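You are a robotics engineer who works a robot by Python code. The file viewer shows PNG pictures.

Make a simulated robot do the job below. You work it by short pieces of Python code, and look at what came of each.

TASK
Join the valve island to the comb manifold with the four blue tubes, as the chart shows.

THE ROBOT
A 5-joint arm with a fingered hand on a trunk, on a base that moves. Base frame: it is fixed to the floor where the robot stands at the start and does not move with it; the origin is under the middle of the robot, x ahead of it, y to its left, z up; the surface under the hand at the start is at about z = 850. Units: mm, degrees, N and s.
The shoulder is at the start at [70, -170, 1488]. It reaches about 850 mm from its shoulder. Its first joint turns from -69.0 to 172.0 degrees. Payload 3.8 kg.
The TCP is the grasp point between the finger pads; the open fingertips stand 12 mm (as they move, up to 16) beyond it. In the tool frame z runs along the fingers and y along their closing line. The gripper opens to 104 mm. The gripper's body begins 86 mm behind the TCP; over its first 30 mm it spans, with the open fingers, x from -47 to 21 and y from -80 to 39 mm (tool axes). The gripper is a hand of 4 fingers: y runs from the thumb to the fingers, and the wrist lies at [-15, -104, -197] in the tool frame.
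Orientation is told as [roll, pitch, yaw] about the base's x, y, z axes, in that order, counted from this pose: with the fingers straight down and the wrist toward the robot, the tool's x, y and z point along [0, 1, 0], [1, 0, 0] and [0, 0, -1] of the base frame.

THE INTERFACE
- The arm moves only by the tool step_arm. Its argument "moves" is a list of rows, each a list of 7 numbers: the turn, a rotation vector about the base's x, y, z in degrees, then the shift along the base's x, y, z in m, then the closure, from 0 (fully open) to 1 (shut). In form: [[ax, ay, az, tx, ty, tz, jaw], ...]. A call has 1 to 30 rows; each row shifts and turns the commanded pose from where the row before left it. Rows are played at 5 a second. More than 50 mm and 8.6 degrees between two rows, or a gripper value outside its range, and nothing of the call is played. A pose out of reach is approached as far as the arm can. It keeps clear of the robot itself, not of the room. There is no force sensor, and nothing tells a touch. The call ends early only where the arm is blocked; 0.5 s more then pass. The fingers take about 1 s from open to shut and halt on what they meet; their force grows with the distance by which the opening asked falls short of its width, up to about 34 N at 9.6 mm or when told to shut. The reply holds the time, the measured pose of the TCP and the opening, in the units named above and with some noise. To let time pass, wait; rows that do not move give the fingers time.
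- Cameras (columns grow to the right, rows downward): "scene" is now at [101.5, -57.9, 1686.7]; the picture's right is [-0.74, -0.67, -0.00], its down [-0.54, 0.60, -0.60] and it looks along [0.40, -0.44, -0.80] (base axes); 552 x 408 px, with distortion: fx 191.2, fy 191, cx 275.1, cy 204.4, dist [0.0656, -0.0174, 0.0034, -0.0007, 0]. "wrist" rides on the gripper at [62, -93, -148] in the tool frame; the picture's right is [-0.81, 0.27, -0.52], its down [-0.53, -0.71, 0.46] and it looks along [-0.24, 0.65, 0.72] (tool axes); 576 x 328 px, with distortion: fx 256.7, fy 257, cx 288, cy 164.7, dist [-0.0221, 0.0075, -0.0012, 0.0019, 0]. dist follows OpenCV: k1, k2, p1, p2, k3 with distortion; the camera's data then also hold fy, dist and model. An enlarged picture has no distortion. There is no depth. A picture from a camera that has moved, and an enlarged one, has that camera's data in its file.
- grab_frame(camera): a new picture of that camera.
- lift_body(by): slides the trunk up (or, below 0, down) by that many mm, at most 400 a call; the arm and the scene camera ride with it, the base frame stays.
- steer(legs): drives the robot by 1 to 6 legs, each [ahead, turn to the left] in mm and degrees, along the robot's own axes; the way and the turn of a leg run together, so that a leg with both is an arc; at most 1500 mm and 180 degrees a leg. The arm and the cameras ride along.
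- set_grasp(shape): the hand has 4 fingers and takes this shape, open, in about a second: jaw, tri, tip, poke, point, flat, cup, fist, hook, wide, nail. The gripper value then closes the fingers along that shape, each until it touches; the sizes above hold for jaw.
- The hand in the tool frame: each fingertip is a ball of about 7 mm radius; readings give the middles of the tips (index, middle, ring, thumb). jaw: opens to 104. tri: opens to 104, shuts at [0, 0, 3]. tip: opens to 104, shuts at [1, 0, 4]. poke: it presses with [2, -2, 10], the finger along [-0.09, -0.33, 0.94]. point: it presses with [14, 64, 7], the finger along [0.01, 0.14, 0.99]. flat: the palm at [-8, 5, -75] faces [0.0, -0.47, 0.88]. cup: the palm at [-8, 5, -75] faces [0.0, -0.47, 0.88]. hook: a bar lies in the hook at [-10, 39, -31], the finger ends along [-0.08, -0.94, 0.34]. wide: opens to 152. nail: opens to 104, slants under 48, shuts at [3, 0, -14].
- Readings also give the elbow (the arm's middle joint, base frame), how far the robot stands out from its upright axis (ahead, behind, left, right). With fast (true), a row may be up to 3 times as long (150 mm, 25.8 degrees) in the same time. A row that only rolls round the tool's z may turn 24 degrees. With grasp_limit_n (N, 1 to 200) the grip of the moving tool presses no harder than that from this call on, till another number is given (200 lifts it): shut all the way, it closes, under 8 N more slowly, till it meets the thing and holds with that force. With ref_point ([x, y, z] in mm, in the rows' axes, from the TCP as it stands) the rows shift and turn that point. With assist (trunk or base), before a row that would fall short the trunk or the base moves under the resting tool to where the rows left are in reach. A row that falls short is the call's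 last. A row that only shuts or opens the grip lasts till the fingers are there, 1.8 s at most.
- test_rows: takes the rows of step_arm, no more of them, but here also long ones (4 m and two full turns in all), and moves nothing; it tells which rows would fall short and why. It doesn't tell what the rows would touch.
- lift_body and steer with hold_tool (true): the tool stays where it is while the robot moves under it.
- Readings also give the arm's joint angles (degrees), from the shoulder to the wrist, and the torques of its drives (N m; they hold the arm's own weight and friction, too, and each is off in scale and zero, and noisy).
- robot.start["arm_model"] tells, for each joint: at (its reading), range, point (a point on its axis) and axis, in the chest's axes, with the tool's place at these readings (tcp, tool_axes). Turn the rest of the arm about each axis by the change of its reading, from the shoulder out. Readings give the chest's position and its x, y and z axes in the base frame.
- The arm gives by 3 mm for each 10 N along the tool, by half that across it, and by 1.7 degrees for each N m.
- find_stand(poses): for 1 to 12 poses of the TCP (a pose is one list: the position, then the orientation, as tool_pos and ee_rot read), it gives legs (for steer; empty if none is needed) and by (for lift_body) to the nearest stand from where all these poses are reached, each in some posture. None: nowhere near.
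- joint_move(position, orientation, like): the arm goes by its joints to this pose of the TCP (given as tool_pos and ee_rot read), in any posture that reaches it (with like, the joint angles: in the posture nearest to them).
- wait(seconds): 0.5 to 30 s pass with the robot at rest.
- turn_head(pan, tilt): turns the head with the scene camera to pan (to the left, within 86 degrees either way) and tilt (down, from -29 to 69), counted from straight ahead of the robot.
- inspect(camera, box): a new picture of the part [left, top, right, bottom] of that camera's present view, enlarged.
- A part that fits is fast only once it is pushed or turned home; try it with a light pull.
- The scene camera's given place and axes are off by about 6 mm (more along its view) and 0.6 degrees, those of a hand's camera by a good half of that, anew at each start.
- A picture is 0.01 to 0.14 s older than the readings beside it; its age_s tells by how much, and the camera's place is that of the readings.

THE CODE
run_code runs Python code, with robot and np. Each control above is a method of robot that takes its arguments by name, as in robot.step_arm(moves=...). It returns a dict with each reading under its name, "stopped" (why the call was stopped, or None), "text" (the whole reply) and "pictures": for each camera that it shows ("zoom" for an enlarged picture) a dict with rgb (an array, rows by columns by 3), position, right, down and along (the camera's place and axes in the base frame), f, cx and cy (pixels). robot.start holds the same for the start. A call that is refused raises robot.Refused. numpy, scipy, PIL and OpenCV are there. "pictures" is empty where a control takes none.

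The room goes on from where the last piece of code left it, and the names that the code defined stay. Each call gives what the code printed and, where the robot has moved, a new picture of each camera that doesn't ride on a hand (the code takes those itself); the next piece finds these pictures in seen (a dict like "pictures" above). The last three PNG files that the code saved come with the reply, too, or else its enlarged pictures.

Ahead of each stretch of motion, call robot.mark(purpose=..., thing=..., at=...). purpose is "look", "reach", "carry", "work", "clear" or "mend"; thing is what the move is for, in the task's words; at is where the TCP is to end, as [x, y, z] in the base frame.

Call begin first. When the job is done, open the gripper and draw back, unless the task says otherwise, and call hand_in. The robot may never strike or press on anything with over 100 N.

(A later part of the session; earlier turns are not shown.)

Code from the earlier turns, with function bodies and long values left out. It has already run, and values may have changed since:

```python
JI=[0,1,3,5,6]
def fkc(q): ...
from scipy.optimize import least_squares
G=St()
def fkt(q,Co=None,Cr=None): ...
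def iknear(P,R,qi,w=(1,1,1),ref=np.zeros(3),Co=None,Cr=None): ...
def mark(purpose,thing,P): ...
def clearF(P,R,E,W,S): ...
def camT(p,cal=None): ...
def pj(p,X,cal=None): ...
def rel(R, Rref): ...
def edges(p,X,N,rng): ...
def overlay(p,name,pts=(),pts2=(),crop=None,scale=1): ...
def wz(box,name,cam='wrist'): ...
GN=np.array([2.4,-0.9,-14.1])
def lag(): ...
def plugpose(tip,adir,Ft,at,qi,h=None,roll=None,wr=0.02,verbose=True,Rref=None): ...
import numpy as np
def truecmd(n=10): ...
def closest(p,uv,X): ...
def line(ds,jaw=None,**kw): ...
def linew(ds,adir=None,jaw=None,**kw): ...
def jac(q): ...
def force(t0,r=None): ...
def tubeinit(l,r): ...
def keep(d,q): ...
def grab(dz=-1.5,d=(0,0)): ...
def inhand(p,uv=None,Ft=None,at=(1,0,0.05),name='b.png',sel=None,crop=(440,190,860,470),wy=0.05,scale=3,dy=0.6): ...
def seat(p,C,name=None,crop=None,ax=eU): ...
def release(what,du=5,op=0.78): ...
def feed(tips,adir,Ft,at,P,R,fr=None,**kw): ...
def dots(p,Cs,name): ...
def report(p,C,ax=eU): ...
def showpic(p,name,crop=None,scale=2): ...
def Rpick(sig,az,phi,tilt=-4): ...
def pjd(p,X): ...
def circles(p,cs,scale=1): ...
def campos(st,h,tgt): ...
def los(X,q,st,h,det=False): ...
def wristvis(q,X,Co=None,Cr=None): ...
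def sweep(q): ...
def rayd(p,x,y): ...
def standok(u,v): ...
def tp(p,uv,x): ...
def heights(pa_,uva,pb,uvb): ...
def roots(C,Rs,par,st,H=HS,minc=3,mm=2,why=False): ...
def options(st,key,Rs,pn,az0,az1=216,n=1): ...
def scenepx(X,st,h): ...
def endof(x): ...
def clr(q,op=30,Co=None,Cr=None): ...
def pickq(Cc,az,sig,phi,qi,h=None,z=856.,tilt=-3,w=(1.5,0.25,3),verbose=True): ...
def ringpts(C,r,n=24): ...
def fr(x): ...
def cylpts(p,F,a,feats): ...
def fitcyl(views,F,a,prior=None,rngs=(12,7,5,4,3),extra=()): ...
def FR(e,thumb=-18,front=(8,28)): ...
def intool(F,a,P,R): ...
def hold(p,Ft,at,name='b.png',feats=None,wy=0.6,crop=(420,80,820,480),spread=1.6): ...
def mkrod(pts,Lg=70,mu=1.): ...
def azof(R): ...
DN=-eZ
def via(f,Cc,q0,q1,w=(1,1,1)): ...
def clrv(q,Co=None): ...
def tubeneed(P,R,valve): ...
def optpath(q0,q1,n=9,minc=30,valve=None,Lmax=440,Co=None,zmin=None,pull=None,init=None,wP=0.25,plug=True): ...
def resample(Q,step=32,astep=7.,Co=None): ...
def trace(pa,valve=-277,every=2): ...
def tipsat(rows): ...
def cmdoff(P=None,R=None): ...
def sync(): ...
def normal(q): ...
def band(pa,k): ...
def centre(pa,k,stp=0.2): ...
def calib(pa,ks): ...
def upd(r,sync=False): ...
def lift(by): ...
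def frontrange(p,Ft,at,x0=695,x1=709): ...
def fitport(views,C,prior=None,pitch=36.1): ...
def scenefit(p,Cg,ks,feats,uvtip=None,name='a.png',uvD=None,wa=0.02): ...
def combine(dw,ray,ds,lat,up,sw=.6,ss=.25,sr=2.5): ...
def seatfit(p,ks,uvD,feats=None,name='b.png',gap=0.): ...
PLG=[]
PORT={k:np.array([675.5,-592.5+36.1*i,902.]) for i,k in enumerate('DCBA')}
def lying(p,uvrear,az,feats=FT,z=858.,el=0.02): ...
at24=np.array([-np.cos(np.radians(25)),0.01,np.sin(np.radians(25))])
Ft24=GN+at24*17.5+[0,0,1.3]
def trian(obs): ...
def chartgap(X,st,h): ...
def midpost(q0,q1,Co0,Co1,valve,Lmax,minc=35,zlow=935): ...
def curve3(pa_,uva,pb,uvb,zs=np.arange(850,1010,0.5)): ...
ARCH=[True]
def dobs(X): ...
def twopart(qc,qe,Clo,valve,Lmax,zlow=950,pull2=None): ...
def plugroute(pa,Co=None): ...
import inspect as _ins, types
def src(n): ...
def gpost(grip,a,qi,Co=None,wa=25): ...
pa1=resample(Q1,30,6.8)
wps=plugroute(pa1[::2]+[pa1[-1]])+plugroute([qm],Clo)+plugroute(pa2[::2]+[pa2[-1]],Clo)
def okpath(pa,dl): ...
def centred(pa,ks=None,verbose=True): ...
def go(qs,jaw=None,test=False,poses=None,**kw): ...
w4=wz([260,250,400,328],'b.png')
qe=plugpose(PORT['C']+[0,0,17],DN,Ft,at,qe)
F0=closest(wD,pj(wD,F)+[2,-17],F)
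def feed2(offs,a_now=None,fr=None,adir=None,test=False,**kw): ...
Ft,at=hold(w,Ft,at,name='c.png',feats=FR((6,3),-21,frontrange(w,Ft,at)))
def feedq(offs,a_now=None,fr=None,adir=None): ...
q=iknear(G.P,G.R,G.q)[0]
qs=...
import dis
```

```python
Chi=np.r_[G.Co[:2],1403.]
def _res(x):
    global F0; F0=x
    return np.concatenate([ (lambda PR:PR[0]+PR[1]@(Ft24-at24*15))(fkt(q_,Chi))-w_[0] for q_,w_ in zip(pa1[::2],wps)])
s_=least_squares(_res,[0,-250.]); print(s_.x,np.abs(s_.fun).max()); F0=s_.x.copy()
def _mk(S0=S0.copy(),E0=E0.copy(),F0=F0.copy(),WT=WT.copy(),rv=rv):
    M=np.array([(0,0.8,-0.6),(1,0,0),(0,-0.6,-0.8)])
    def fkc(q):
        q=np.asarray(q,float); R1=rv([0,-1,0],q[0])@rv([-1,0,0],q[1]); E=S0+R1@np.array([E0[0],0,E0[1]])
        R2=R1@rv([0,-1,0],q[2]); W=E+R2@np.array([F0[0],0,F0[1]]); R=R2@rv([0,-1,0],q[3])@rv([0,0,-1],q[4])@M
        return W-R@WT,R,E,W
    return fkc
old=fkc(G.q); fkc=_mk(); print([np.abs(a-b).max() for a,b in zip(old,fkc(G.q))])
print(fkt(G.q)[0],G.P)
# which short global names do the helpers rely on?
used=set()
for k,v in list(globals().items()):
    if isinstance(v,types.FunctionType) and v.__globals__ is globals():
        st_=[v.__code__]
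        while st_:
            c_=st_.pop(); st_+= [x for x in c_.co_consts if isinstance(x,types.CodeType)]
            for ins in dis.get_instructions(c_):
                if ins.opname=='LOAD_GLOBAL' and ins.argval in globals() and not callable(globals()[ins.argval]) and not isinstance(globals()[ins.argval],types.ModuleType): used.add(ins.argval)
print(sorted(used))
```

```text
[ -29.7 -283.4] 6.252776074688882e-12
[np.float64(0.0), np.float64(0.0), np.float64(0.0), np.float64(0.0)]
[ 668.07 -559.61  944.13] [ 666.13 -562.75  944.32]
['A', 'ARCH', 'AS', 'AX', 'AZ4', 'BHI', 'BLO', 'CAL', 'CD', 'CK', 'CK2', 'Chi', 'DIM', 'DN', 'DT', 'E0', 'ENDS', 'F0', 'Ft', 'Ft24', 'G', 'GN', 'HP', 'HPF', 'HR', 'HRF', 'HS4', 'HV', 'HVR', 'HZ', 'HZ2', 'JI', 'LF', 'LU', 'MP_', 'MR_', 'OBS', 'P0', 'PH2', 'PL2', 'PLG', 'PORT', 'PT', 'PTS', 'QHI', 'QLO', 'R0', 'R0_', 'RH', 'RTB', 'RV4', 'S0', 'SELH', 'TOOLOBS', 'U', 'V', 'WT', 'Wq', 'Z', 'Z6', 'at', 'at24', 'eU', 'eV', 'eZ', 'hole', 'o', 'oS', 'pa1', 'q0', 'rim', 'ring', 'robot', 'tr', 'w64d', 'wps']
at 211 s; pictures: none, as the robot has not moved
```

```python
mark('carry','free end of the tube from valve 1',G.P+[-1.5,0,-14])
r=feed2([(-0.7,0.05,-4),(-1.3,0.1,-9),(-1.5,0.1,-12.5),(-1.5,0.1,-14)],a_now=(0.032,-0.033,-1),fr=[.4,.8,1],grasp_limit_n=12)
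G.hfix=1230.; G.Co[2]=1230.
w=wz([220,160,350,260],None); Ft,at=hold(w,Ft,at,name='c.png',feats=FR((6,3),-21,frontrange(w,Ft,at)))
s81=wz([297,169,343,203],'b.png','scene'); wD=wz([245,225,335,285],'a.png'); lag(); T0=np.array(G.r['joint torques'])[JI]
```

```text
t 211.9 stopped None | TCP [ 664.8 -560.9  930. ] cmd [ 665.1 -562.9  930.5] rot err [ 0.16 -0.75 -0.45] | open 8.5 
 q [-41.6  79.5  56.   84.2 126.5] tq [ 2.95 15.95 -1.47  0.45 -0.04] stand [  350.5 -1036.    116.1] h 1230.0 
 tips [[3.0, 9.8, -13.8], [-8.9, -2.1, -57.9], [-24.8, -3.8, -65.3], [2.0, -13.3, -15.2]]
fit 0.11 mid of tips -1.2 face [-14.11  -0.53  -5.75] axis [-0.921, 0.006, 0.39] phi 23.0 | grip 18.5 behind face; side -0.6 depth beyond usual 1.3
actual-cmd [0.54 3.83 0.15] tip heights [938.8 938.6]
at 212 s; pictures: scene, c.png, b.png, a.png
```

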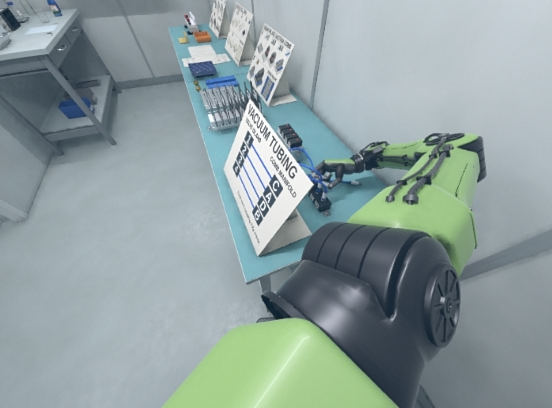

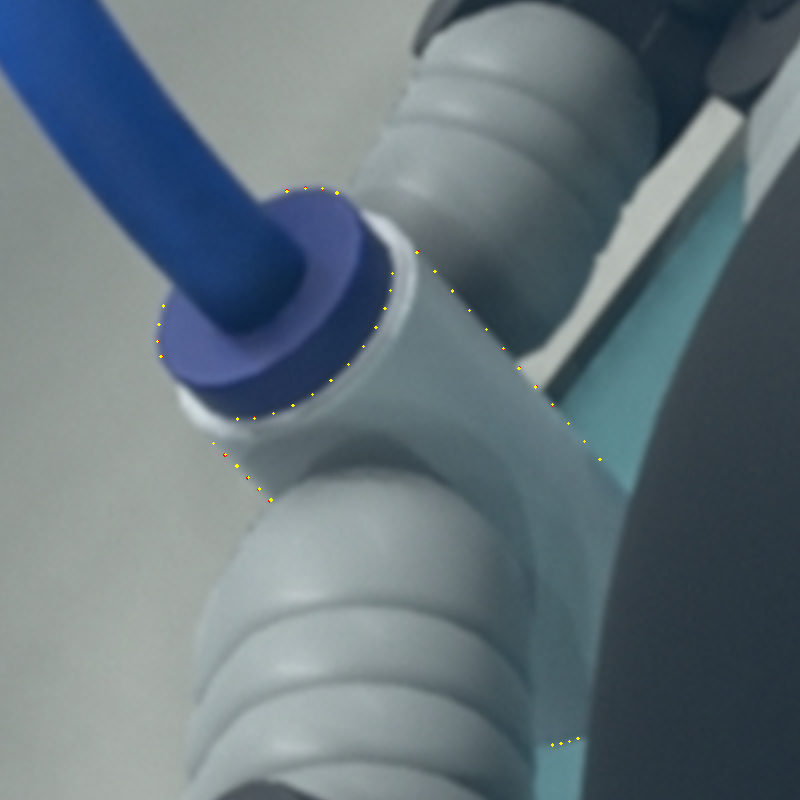

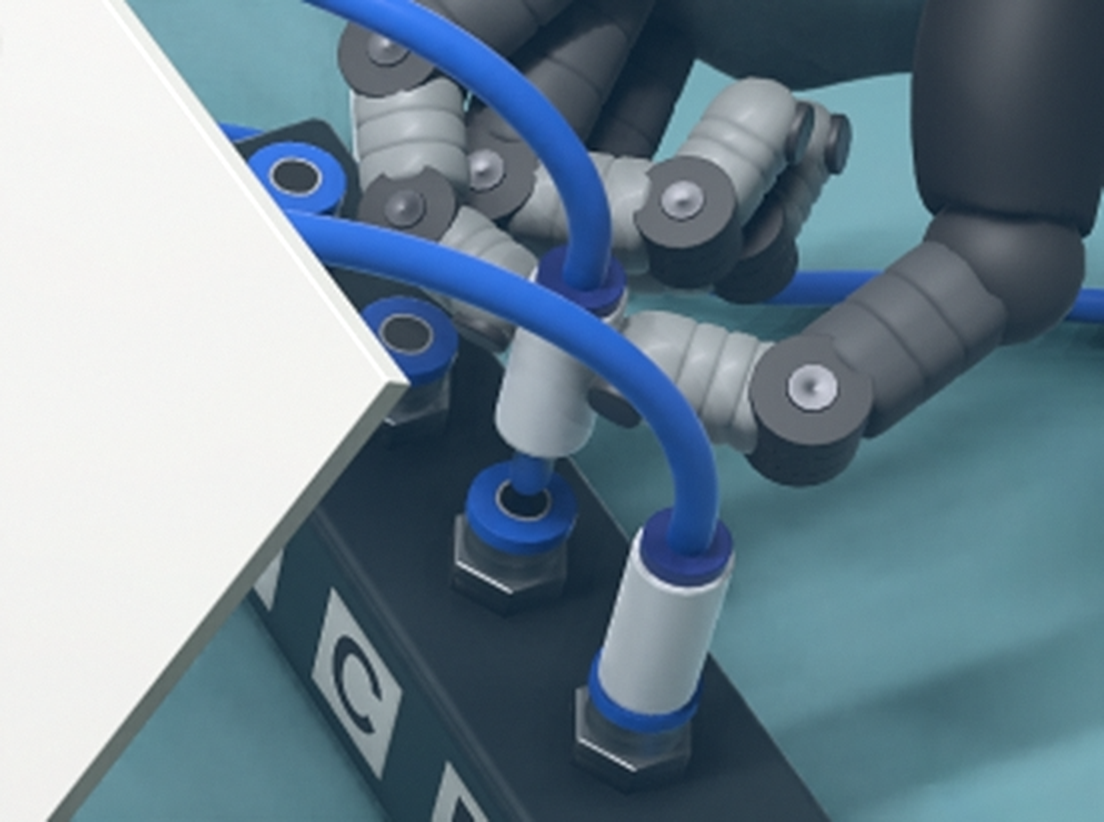

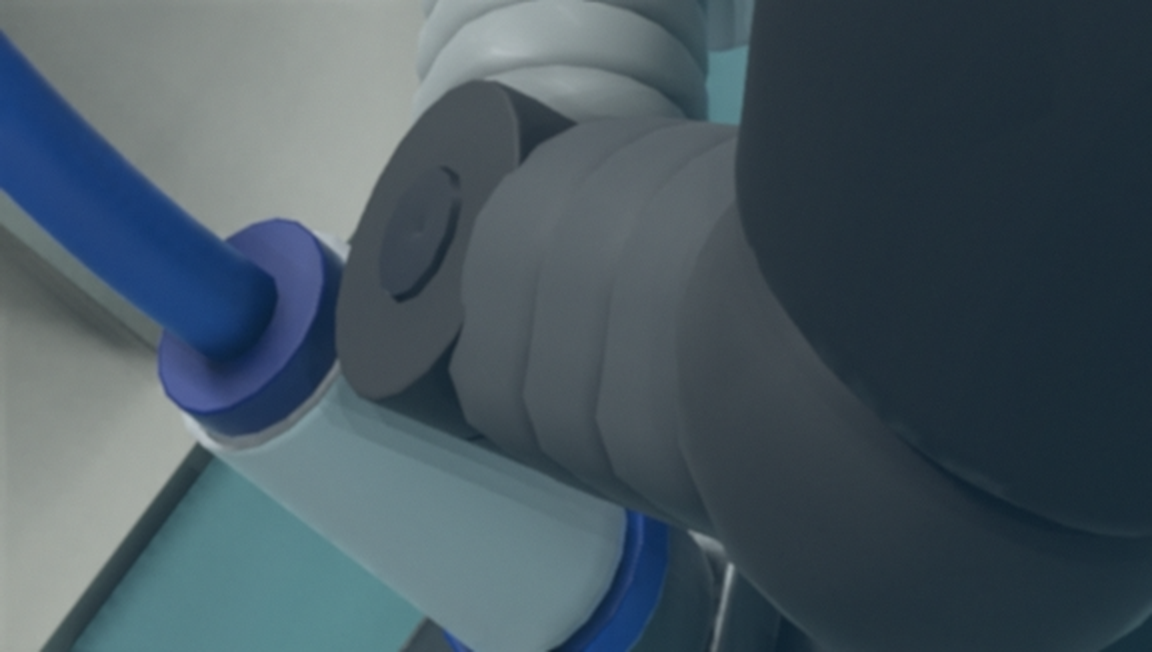

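```python
FE=[('s',7,-10,-2,1,8),('s',7,-7,-2,-1,4),('c',7,0,-60,60,10),('c',6,-31,100,260,6)]
FE=[('s',7,-14,-2,1,8),('s',7,-6,-2,-1,4),('c',7,0,-60,60,10),('c',6,-31,100,135,3),('c',6,-31,230,260,3)]
ds,lat,up,Cs=scenefit(s81,None,[(0,[('c',8,0,95,130,4),('c',8,0,230,265,4),('c',4.3,0,-100,100,12)]),(2,[('c',4.3,0,0,330,12)])],FE,uvtip=(528,480),uvD=(523,500))
wD=wz([240,235,330,295],None)
P,R=wD['state']['P'],wD['state']['R']; tip=P+R@(Ft+at*13.5)
Fs=closest(wD,(545,450),tip+[0,-36.1,-3]); oc,_=camT(wD); rayD=(Fs-oc)/np.linalg.norm(Fs-oc)
print(pj(wD,tip+[0,-36.1,-3]))
FD=[('s',7,-25,-2,1,10),('c',7,0,-70,60,12),('c',6,-28,-40,70,10),('c',6,-31,-70,70,10),('c',6,-31,90,120,3),('c',6,-31,235,270,3)]
best=None
for dx in (-15,0,15):
  for dy in (-15,0,15):
    F,a,e,ov,md=fitcyl([(wD,FD)],closest(wD,pj(wD,tip+[0,-36.1,-3])+[dx,dy],Fs),DN,prior=lambda F,a,e:np.r_[((F-Fs)@rayD)/3,np.cross(a,DN)/.01],rngs=(10,6,4,3))
    sc=np.mean(np.log(edges(wD,*cylpts(wD,F,a,FD),1.5)[2]))-md
    if best is None or sc>best[0]: best=(sc,F,a,ov,md)
sc,F,a,ov,md=best
overlay(wD,'b.png',*ov[0],crop=(150,80,750,600),scale=2)
dw=tip-(F+[0,36.1,0]); print('D',F.round(2),a.round(3),md,'dw',dw.round(2),'axis',(R@at).round(3))
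d=combine(dw,rayD,ds,lat,up)
```

```text
scene: port [ 671.69 -555.98  904.  ] 0.22 | plug fit 0.09 axis [0.008, -0.003, -1.0] | tip-port across -0.07 up 2.73 lat [ 0.76 -0.65  0.  ] up [0.48 0.56 0.67]
[591.77 430.79]
D [ 676.44 -590.97  904.06] [ 0.02  0.01 -1.  ] 0.2103432093046194 dw [-0.78  0.56  2.43] axis [ 0.01  0.01 -1.  ]
offset [0.29 0.49 3.43] residuals [-0.1  0.2 -0.6 -0.1 -0. ]
at 212 s; pictures: a.png, b.png
```

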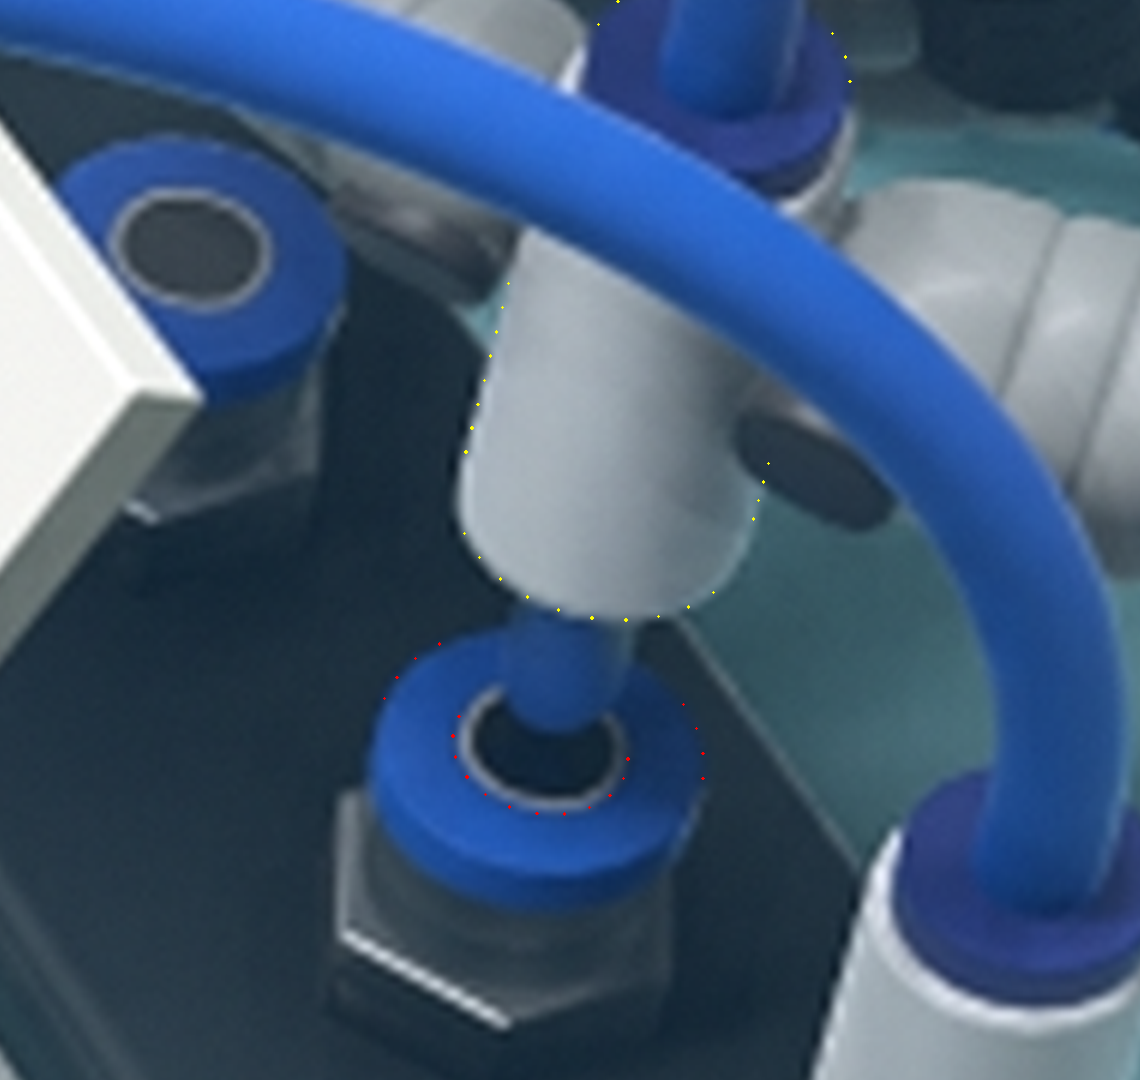

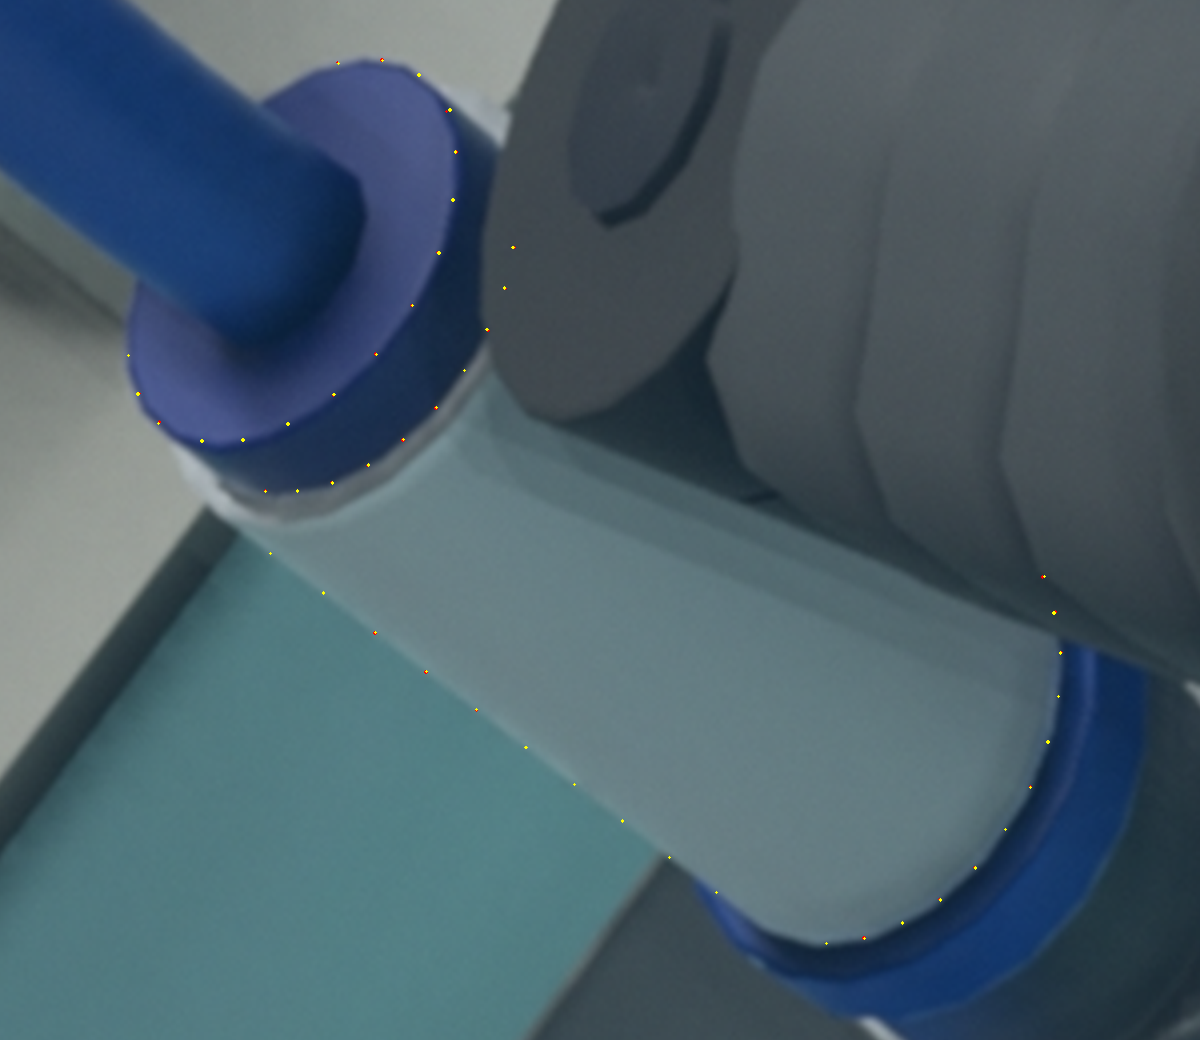

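```python
qs=feedq([(0,0,-17),(0,0,-23)])
for q in qs:
    P,R,E,W,S=fkt(q); dd=clearF(P,R,E,W,S); print(q.round(1),round(azof(R)),[(i,int(dd[i].argmin()),int(dd[i].min())) for i in range(len(dd)) if dd[i].min()<20])
mark('work','push the coupling of tube 1 into port C',G.P+[0,0,-23])
r=feed2([(-0.25,-0.35,-2),(-0.25,-0.4,-5),(-0.25,-0.4,-7.5)],grasp_limit_n=12)
G.hfix=1230.; G.Co[2]=1230.
force(T0); lag()
w=wz([220,160,350,260],None); Ft,at=hold(w,Ft,at,name=None,feats=FR((6,3),-21,frontrange(w,Ft,at)))
s82=wz([297,169,343,203],'b.png','scene')
```

```text
[-41.2  76.8  56.7  81.8 126.4] 205 [(20, 7, 5), (21, 7, 13), (25, 7, 19), (26, 6, 11)]
[-41.   75.8  56.8  80.7 126.3] 204 [(16, 6, 18), (20, 7, 5), (21, 7, 7), (25, 7, 13), (26, 6, 6)]
t 212.9 stopped None | TCP [ 665.2 -561.3  920.3] cmd [ 664.7 -563.   923. ] rot err [ 0.08 -0.67 -0.61] | open 8.6 
 q [-41.5  78.2  56.3  82.8 126.3] tq [ 1.64 14.64 -1.86  0.12 -0.08] stand [  350.1 -1036.4   116.1] h 1230.0 
 tips [[3.0, 9.8, -13.8], [-8.9, -2.1, -57.9], [-24.8, -3.8, -65.3], [2.1, -13.0, -15.4]]
hand pushes with [ 1.4 -0.4 -2.1] N; rest [-0.57 -0.67  0.11 -0.04  0.04]
actual-cmd [ 0.41  3.08 -0.83] tip heights [930.3 930.2]
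fit 0.13 mid of tips -1.0 face [-13.6   -0.14  -6.31] axis [-0.925, 0.027, 0.38] phi 22.3 | grip 17.8 behind face; side -0.6 depth beyond usual 1.1
at 213 s; pictures: scene, b.png
```

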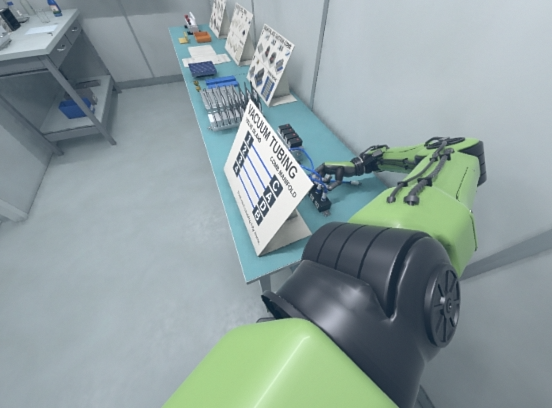

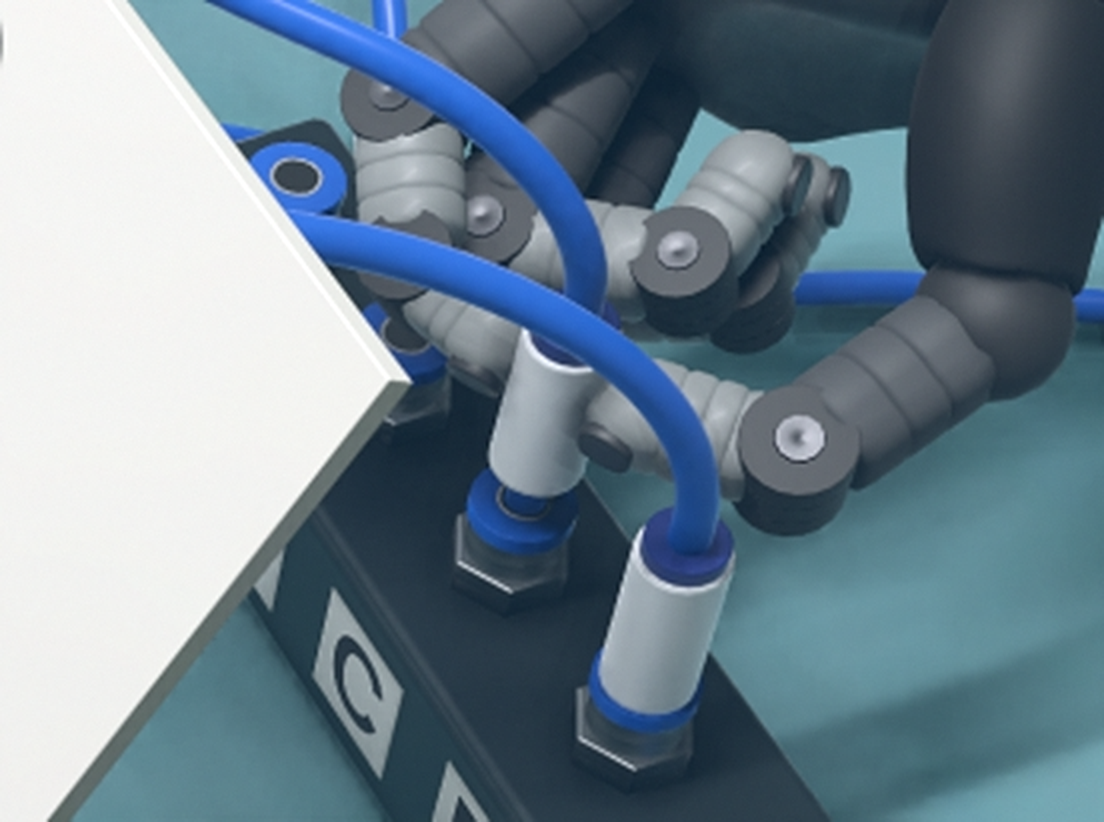

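```python
mark('work','push the coupling of tube 1 home in port C',G.P+[0,0,-16.5])
r=feed2([(0,0,-z) for z in (3,6,9,12,14.5,16.5)],grasp_limit_n=20)
G.hfix=1230.; G.Co[2]=1230.
force(T0); lag()
w=wz([220,160,350,260],None); Ft2,at2=hold(w,Ft,at,name='c.png',feats=FR((6,3),-21,None))
s83=wz([297,169,343,203],'a.png','scene')
```

```text
trunk now 1227.7 was 1230.0
t 214.6 stopped None | TCP [ 662.6 -560.9  909.2] cmd [ 664.4 -562.4  906.5] rot err [ 0.3  -0.56  0.07] | open 7.9 
 q [-40.8  76.3  56.3  80.4 126.4] tq [-2.46 11.46 -2.61 -1.18 -0.34] stand [  347.5 -1038.5   116.1] h 1226.7 
 tips [[4.0, 10.5, -13.8], [-9.3, -2.1, -59.4], [-25.2, -3.6, -66.2], [4.1, -11.7, -15.6]]
hand pushes with [  3.8  -1.7 -11.6] N; rest [-1.87 -1.09  0.58 -0.11  0.09]
actual-cmd [1.05 2.6  1.56] tip heights [917.2 918. ]
fit 0.11 mid of tips 0.0 face [-11.64   0.21  -7.18] axis [-0.917, 0.006, 0.399] phi 23.5 | grip 15.6 behind face; side 0.1 depth beyond usual 0.7
at 215 s; pictures: scene, c.png, a.png
```

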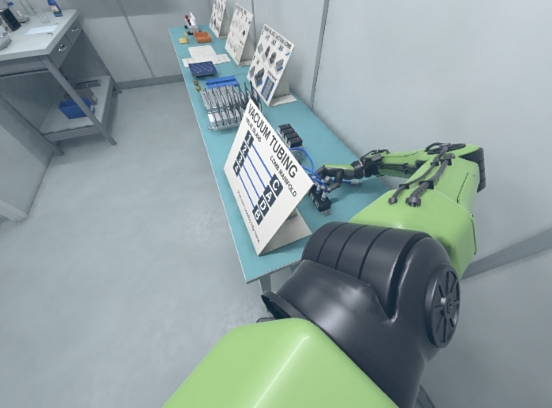

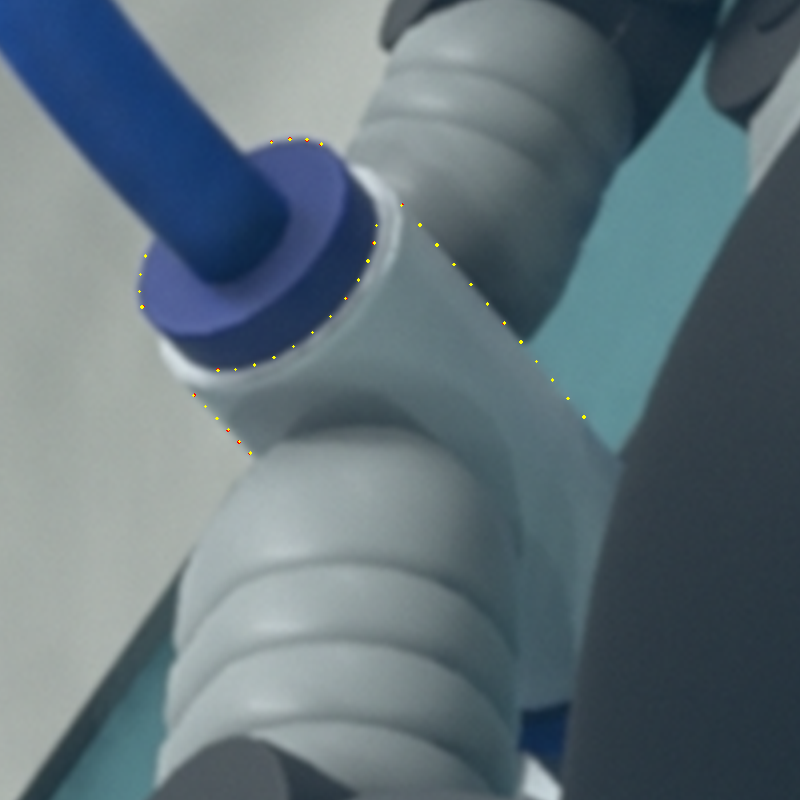

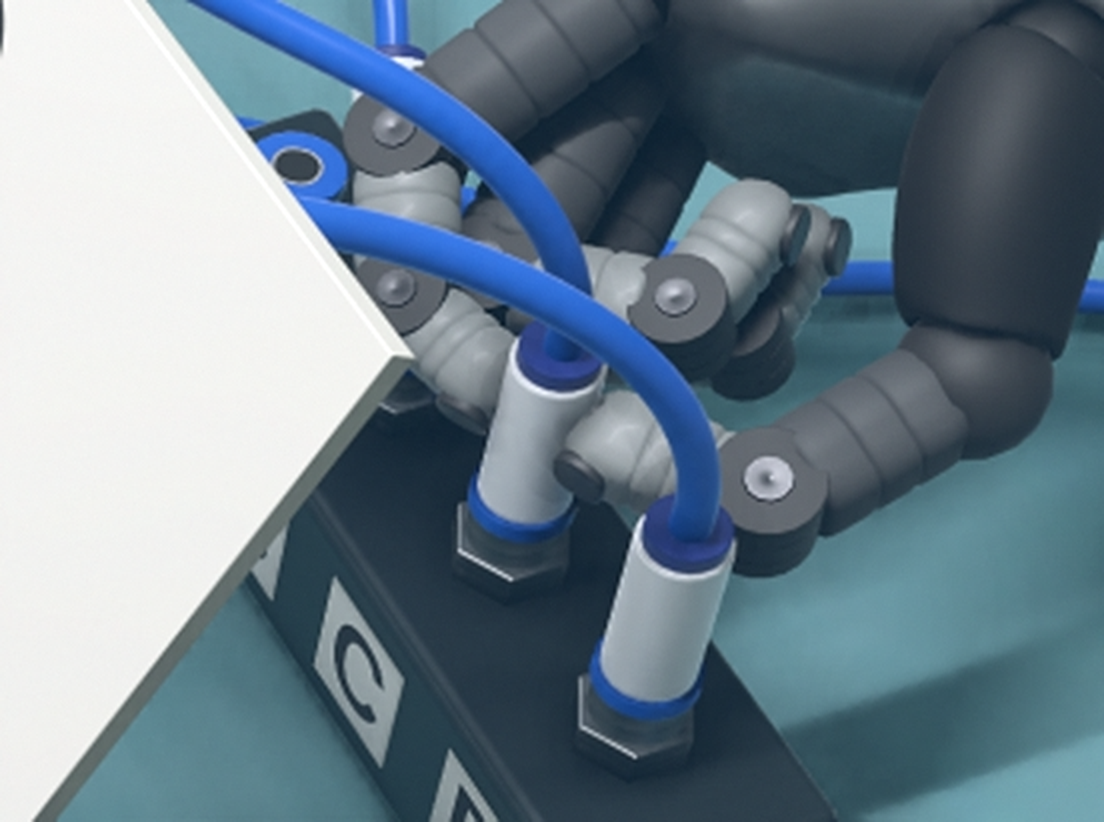

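```python
seatfit(s83,[(2,[('c',4.3,0,0,330,12)]),(0,[('c',8,0,-80,80,8),('c',8,-3,-60,60,8)]),(-1,[('c',8,0,-80,80,8),('c',8,-3,-60,60,8)])],(521,491),name='b.png')
mark('work','light pull on the coupling in port C',G.P+[0,0,9.5])
r=feed2([(0,0,z) for z in (3,6,8.2,9.5)],grasp_limit_n=20)
G.hfix=1230.; G.Co[2]=1230.
force(T0); lag()
s84=wz([297,169,343,203],'a.png','scene')
seatfit(s84,[(2,[('c',4.3,0,0,330,12)]),(0,[('c',8,0,-80,80,8),('c',8,-3,-60,60,8)]),(-1,[('c',8,0,-80,80,8),('c',8,-3,-60,60,8)])],(521,495),name='c.png')
```

```text
gap -0.39 axis [0.005, -0.002, -1.0] fit 0.29 0.14
t 215.7 stopped None | TCP [ 666.  -559.9  911.6] cmd [ 664.6 -562.8  916. ] rot err [-0.36 -0.76 -0.85] | open 6.5 
 q [-41.5  77.1  56.6  81.  126.5] tq [ 4.12 18.96 -0.76  1.06  0.09] stand [  349.5 -1035.8   116.1] h 1230.0 
 tips [[4.4, 10.0, -13.2], [-9.3, -2.1, -59.4], [-25.2, -3.6, -66.2], [2.2, -12.1, -15.0]]
hand pushes with [-0.9  0.9  5. ] N; rest [-0.3   1.51  0.26  0.02 -0.03]
actual-cmd [ 1.49  1.65 -2.63] tip heights [922.5 921.4]
gap -0.21 axis [-0.008, 0.004, -1.0] fit 0.55 0.21
at 216 s; pictures: scene, b.png, a.png, c.png
```

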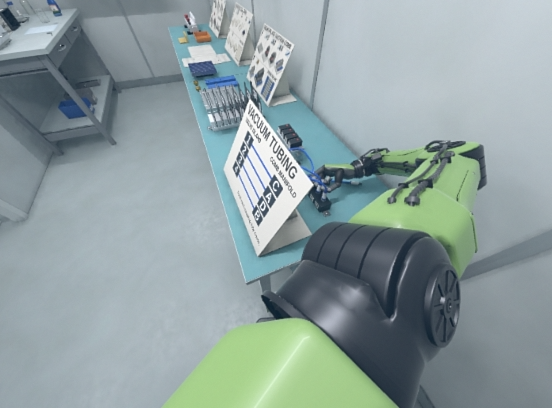

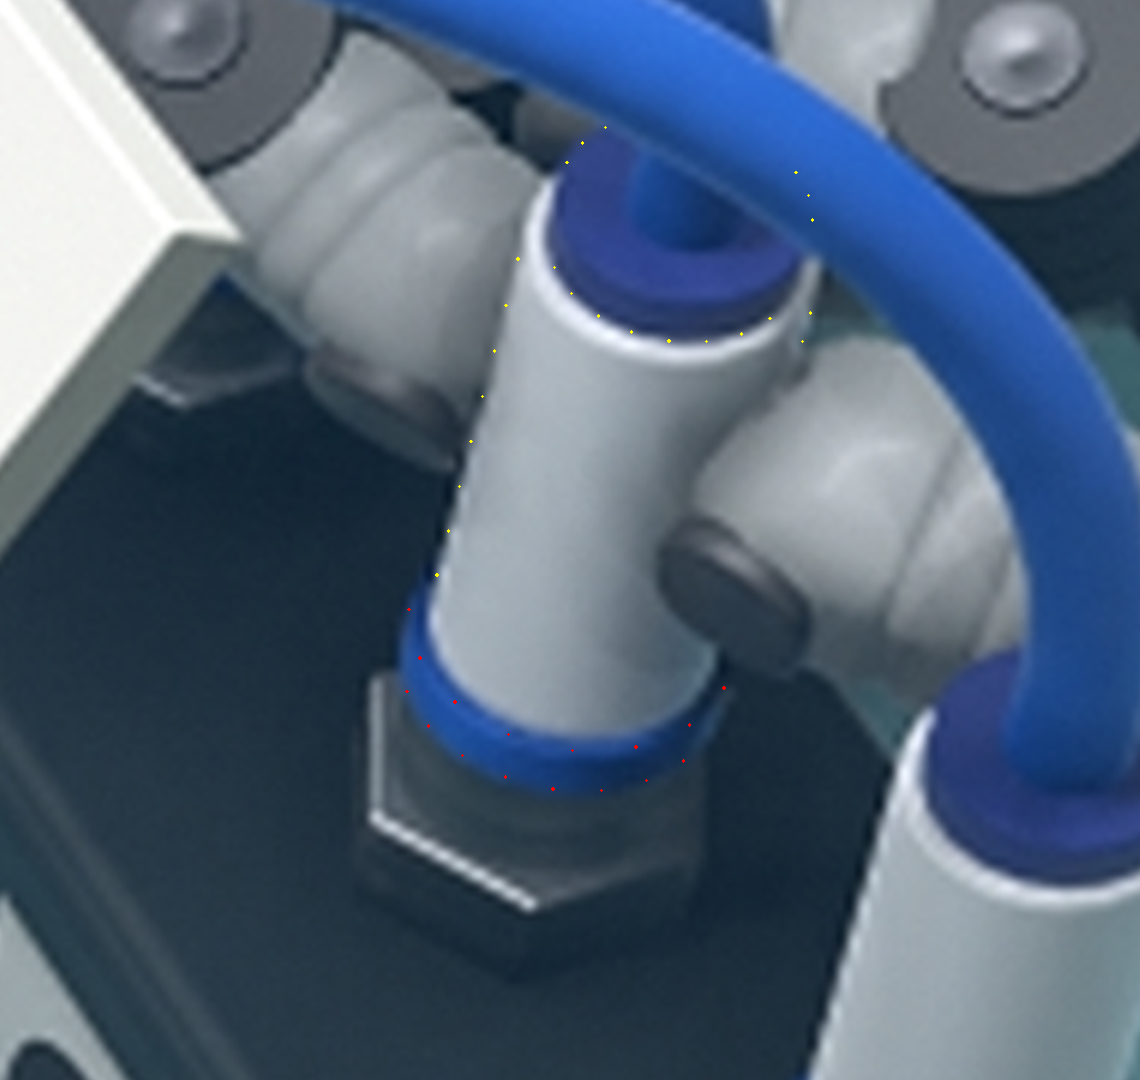

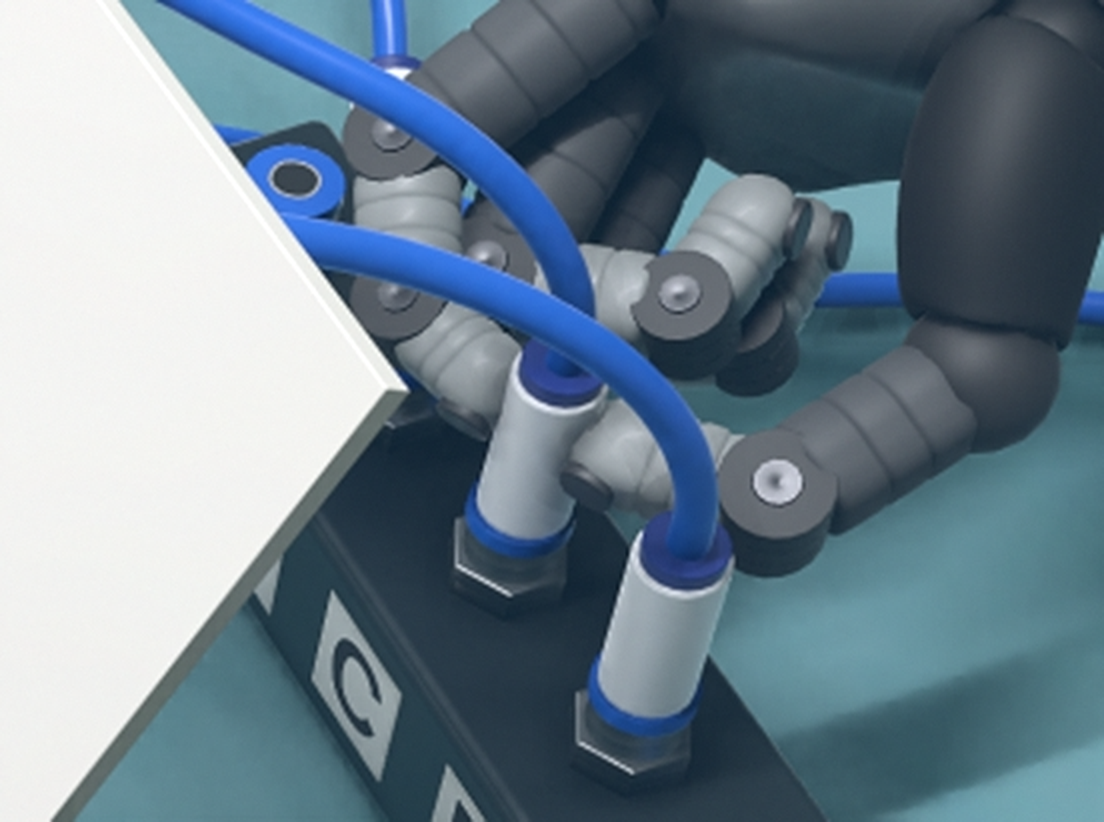

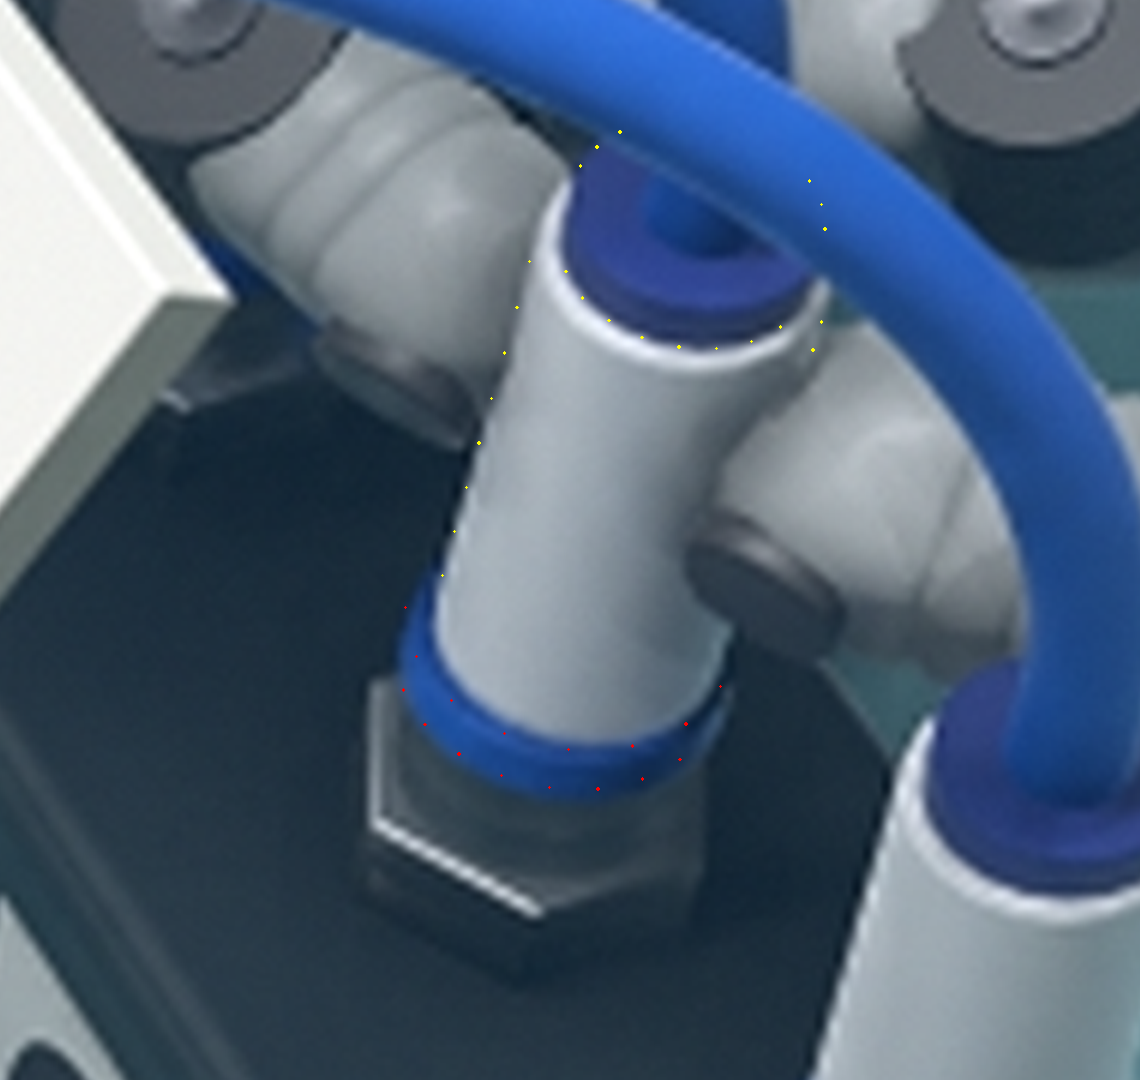

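```python
PLG.append(PORT['C'].copy())
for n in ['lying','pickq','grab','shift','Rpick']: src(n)
print(w4['state']['P'])
```

```text
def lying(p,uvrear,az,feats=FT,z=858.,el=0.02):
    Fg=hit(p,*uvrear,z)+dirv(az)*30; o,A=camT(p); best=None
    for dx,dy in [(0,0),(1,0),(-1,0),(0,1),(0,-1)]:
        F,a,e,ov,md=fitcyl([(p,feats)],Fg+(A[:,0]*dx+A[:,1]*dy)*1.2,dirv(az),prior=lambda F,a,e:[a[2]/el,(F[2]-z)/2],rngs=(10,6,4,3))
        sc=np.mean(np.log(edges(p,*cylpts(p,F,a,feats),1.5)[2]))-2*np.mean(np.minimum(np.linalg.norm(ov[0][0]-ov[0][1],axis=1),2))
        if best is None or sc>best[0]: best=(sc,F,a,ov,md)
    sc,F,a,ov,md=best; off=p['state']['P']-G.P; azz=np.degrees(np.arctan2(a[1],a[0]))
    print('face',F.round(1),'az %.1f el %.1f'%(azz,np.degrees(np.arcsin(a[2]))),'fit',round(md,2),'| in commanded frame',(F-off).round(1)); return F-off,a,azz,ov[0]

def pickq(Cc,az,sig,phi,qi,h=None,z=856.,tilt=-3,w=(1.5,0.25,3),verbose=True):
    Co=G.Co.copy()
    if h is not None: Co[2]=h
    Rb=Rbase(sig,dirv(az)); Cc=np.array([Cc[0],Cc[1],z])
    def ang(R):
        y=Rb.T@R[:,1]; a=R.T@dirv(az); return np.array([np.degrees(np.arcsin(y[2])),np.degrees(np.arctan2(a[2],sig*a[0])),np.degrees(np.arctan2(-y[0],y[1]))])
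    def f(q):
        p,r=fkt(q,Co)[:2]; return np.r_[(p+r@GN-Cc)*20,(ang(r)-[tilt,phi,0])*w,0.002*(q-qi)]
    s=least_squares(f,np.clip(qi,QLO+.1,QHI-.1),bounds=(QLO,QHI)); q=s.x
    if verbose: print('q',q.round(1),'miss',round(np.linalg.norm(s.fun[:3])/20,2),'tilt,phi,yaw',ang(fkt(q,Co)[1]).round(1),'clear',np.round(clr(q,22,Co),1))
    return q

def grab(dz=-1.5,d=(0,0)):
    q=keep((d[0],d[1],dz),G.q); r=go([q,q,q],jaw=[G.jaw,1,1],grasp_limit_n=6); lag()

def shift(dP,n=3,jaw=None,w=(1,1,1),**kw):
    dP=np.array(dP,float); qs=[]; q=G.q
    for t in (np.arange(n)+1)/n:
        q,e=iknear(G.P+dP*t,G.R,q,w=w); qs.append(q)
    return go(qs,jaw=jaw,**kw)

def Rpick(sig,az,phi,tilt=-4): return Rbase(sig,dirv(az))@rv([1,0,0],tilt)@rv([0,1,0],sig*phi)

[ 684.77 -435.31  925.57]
at 216 s; pictures: none, as the robot has not moved
```

```python
F4l,a4l,az4l,ov=lying(w4,(555,388),-116,feats=[('s',7,-26,-4,1,10),('s',7,-26,-4,-1,10),('c',6,-28,-60,60,10),('c',6,-31,-60,60,6)])
F4l=F4l+(w4['state']['P']-G.P)   # back to the reading frame of that picture
overlay(w4,'a.png',*ov,crop=(150,250,750,652),scale=2); print(F4l)
ARCH[0]=False
Cc4=F4l-a4l*17
def held(phi,back=17.5):
    a_=np.array([-np.cos(np.radians(phi)),0,np.sin(np.radians(phi))]); return GN+a_*back+[0,0,1.],a_
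for key in 'BA':
  for phi in (10,15,20):
    Fh,ah=held(phi)
    for h in (1220,1240,1260,1280,1300):
        q=plugpose(PORT[key]+[0,0,-13.5],DN,Fh,ah,qe,h=h,verbose=False); Co=np.r_[G.Co[:2],h]; P,R,E,W,S=fkt(q,Co); dd=clearF(P,R,E,W,S)
        print(key,phi,h,q.round(0),'az',round(azof(R)),'miss',np.linalg.norm(P+R@(Fh+ah*13.5)-PORT[key]-[0,0,-13.5]).round(1),'gap',chartgap(PORT[key],G.st,h),[(i,int(dd[i].argmin()),int(dd[i].min())) for i in range(len(dd)) if dd[i].min()<12])
```

```text
face [ 710.3 -463.5  858.7] az -115.1 el -0.2 fit 0.68 | in commanded frame [ 690.1 -591.   849.1]
[ 710.26 -463.53  858.72]
B 10 1220 [-29.  68.  51.  81. 139.] az 193 miss 0.0 gap -0.7 [(20, 7, 0), (21, 7, 10), (26, 6, 6)]
B 10 1240 [-28.  66.  51.  78. 138.] az 189 miss 0.0 gap 6.5 [(20, 7, -3), (21, 7, 10), (26, 6, 7)]
B 10 1260 [-28.  63.  50.  76. 137.] az 185 miss 0.0 gap 13.1 [(20, 7, -5), (21, 7, 10), (26, 6, 9)]
B 10 1280 [-27.  60.  50.  73. 135.] az 182 miss 0.0 gap 19.1 [(20, 7, -7), (21, 7, 10), (26, 6, 10)]
B 10 1300 [-26.  57.  48.  71. 134.] az 178 miss 0.0 gap 24.5 [(20, 7, -10), (21, 7, 11)]
B 15 1220 [-32.  72.  53.  80. 136.] az 195 miss 0.0 gap -0.7 [(20, 7, 0), (21, 7, 11), (26, 6, 8)]
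B 15 1240 [-31.  69.  53.  76. 135.] az 191 miss 0.0 gap 6.5 [(20, 7, -2), (21, 7, 11), (26, 6, 10)]
B 15 1260 [-31.  66.  53.  73. 134.] az 187 miss 0.0 gap 13.1 [(20, 7, -4), (21, 7, 11), (26, 6, 11)]
B 15 1280 [-30.  63.  53.  70. 133.] az 183 miss 0.0 gap 19.1 [(20, 7, -6), (21, 7, 11)]
B 15 1300 [-29.  60.  52.  67. 132.] az 180 miss 0.0 gap 24.5 [(20, 7, -9), (21, 7, 11)]
B 20 1220 [-35.  75.  55.  78. 133.] az 197 miss 0.0 gap -0.7 [(20, 7, 1), (26, 6, 11)]
B 20 1240 [-34.  72.  55.  74. 132.] az 193 miss 0.0 gap 6.5 [(20, 7, 0)]
B 20 1260 [-34.  69.  55.  71. 131.] az 190 miss 0.0 gap 13.1 [(20, 7, -3)]
B 20 1280 [-33.  66.  55.  67. 130.] az 186 miss 0.0 gap 19.1 [(20, 7, -5)]
B 20 1300 [-32.  63.  55.  64. 129.] az 181 miss 0.0 gap 24.5 [(20, 7, -8)]
A 10 1220 [-25.  67.  50.  75. 142.] az 186 miss 0.0 gap 0.4 [(20, 7, 8), (26, 6, 9)]
A 10 1240 [-24.  65.  50.  72. 140.] az 183 miss 0.0 gap 7.6 [(20, 7, 7), (26, 6, 10)]
A 10 1260 [-23.  62.  50.  69. 139.] az 179 miss 0.0 gap 14.2 [(20, 7, 6), (26, 6, 11)]
A 10 1280 [-23.  59.  49.  67. 137.] az 176 miss 0.0 gap 20.2 [(20, 7, 6)]
A 10 1300 [-21.  56.  48.  65. 135.] az 172 miss 0.0 gap 25.7 [(20, 7, 6)]
A 15 1220 [-28.  70.  53.  73. 139.] az 188 miss 0.0 gap 0.4 [(20, 7, 9), (26, 6, 11)]
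A 15 1240 [-27.  68.  53.  69. 138.] az 184 miss 0.0 gap 7.6 [(20, 7, 8)]
A 15 1260 [-27.  65.  53.  66. 137.] az 181 miss 0.0 gap 14.2 [(20, 7, 7)]
A 15 1280 [-26.  62.  52.  63. 135.] az 177 miss 0.0 gap 20.2 [(20, 7, 7)]
A 15 1300 [-25.  59.  52.  61. 134.] az 173 miss 0.0 gap 25.7 [(20, 7, 7)]
A 20 1220 [-31.  73.  54.  71. 137.] az 190 miss 0.0 gap 0.4 [(20, 7, 10)]
A 20 1240 [-30.  71.  55.  67. 136.] az 186 miss 0.0 gap 7.6 [(20, 7, 9)]
A 20 1260 [-30.  68.  55.  64. 135.] az 183 miss 0.0 gap 14.2 [(20, 7, 8)]
A 20 1280 [-29.  65.  55.  60. 133.] az 179 miss 0.0 gap 20.2 [(20, 7, 8)]
A 20 1300 [-28.  62.  55.  57. 132.] az 175 miss 0.0 gap 25.7 [(20, 7, 8)]
at 216 s; pictures: a.png
```

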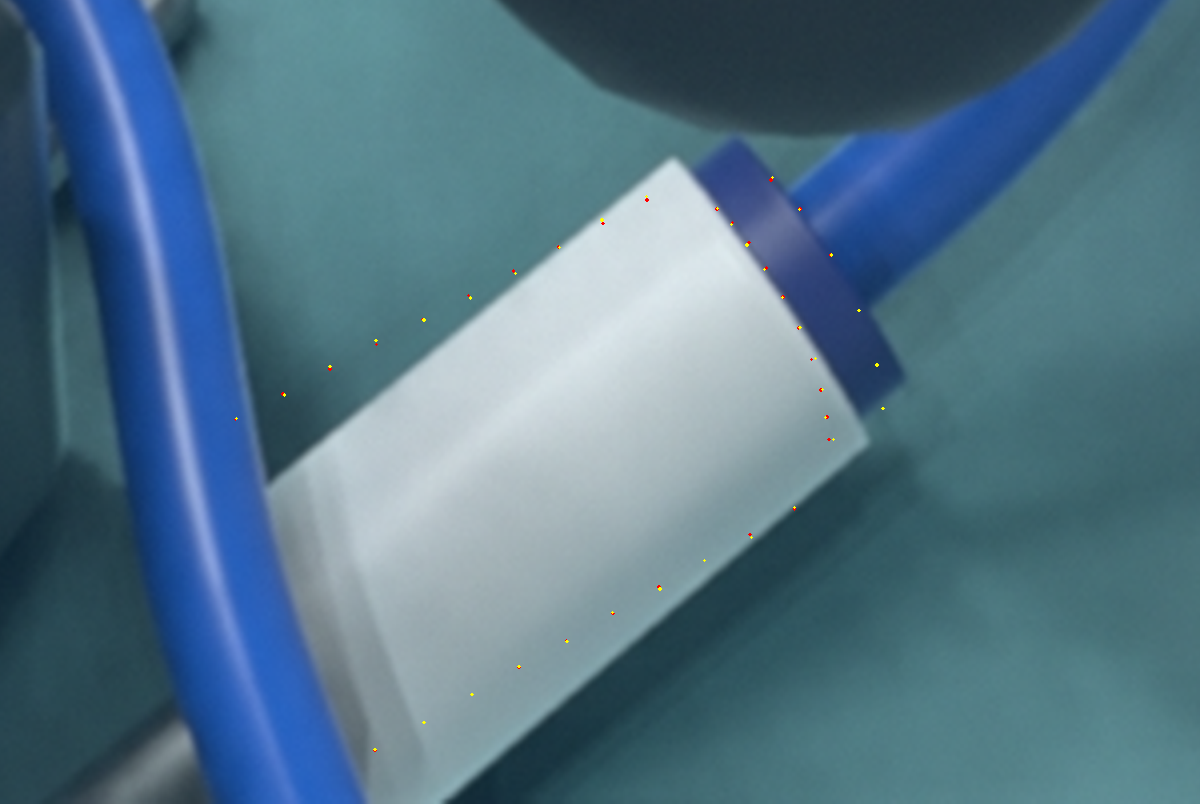

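```python
fe=[('s',7,-26,-4,1,10),('s',7,-26,-4,-1,10),('c',6,-28,-60,60,10),('c',6,-31,-60,60,6)]
for a0_ in (-128,-104):
    F4l,a4l,az4l,ov=lying(w4,(555,388),a0_,feats=fe)
    if a0_==-128: overlay(w4,'a.png',*ov,crop=(150,250,750,652),scale=2)
    else: overlay(w4,'b.png',*ov,crop=(150,250,750,652),scale=2)
```

```text
face [ 704.5 -457.   857.7] az -126.0 el 0.2 fit 0.48 | in commanded frame [ 684.3 -584.4  848.1]
face [ 713.7 -465.2  858. ] az -111.8 el -16.4 fit 0.13 | in commanded frame [ 693.5 -592.7  848.4]
at 216 s; pictures: a.png, b.png
```

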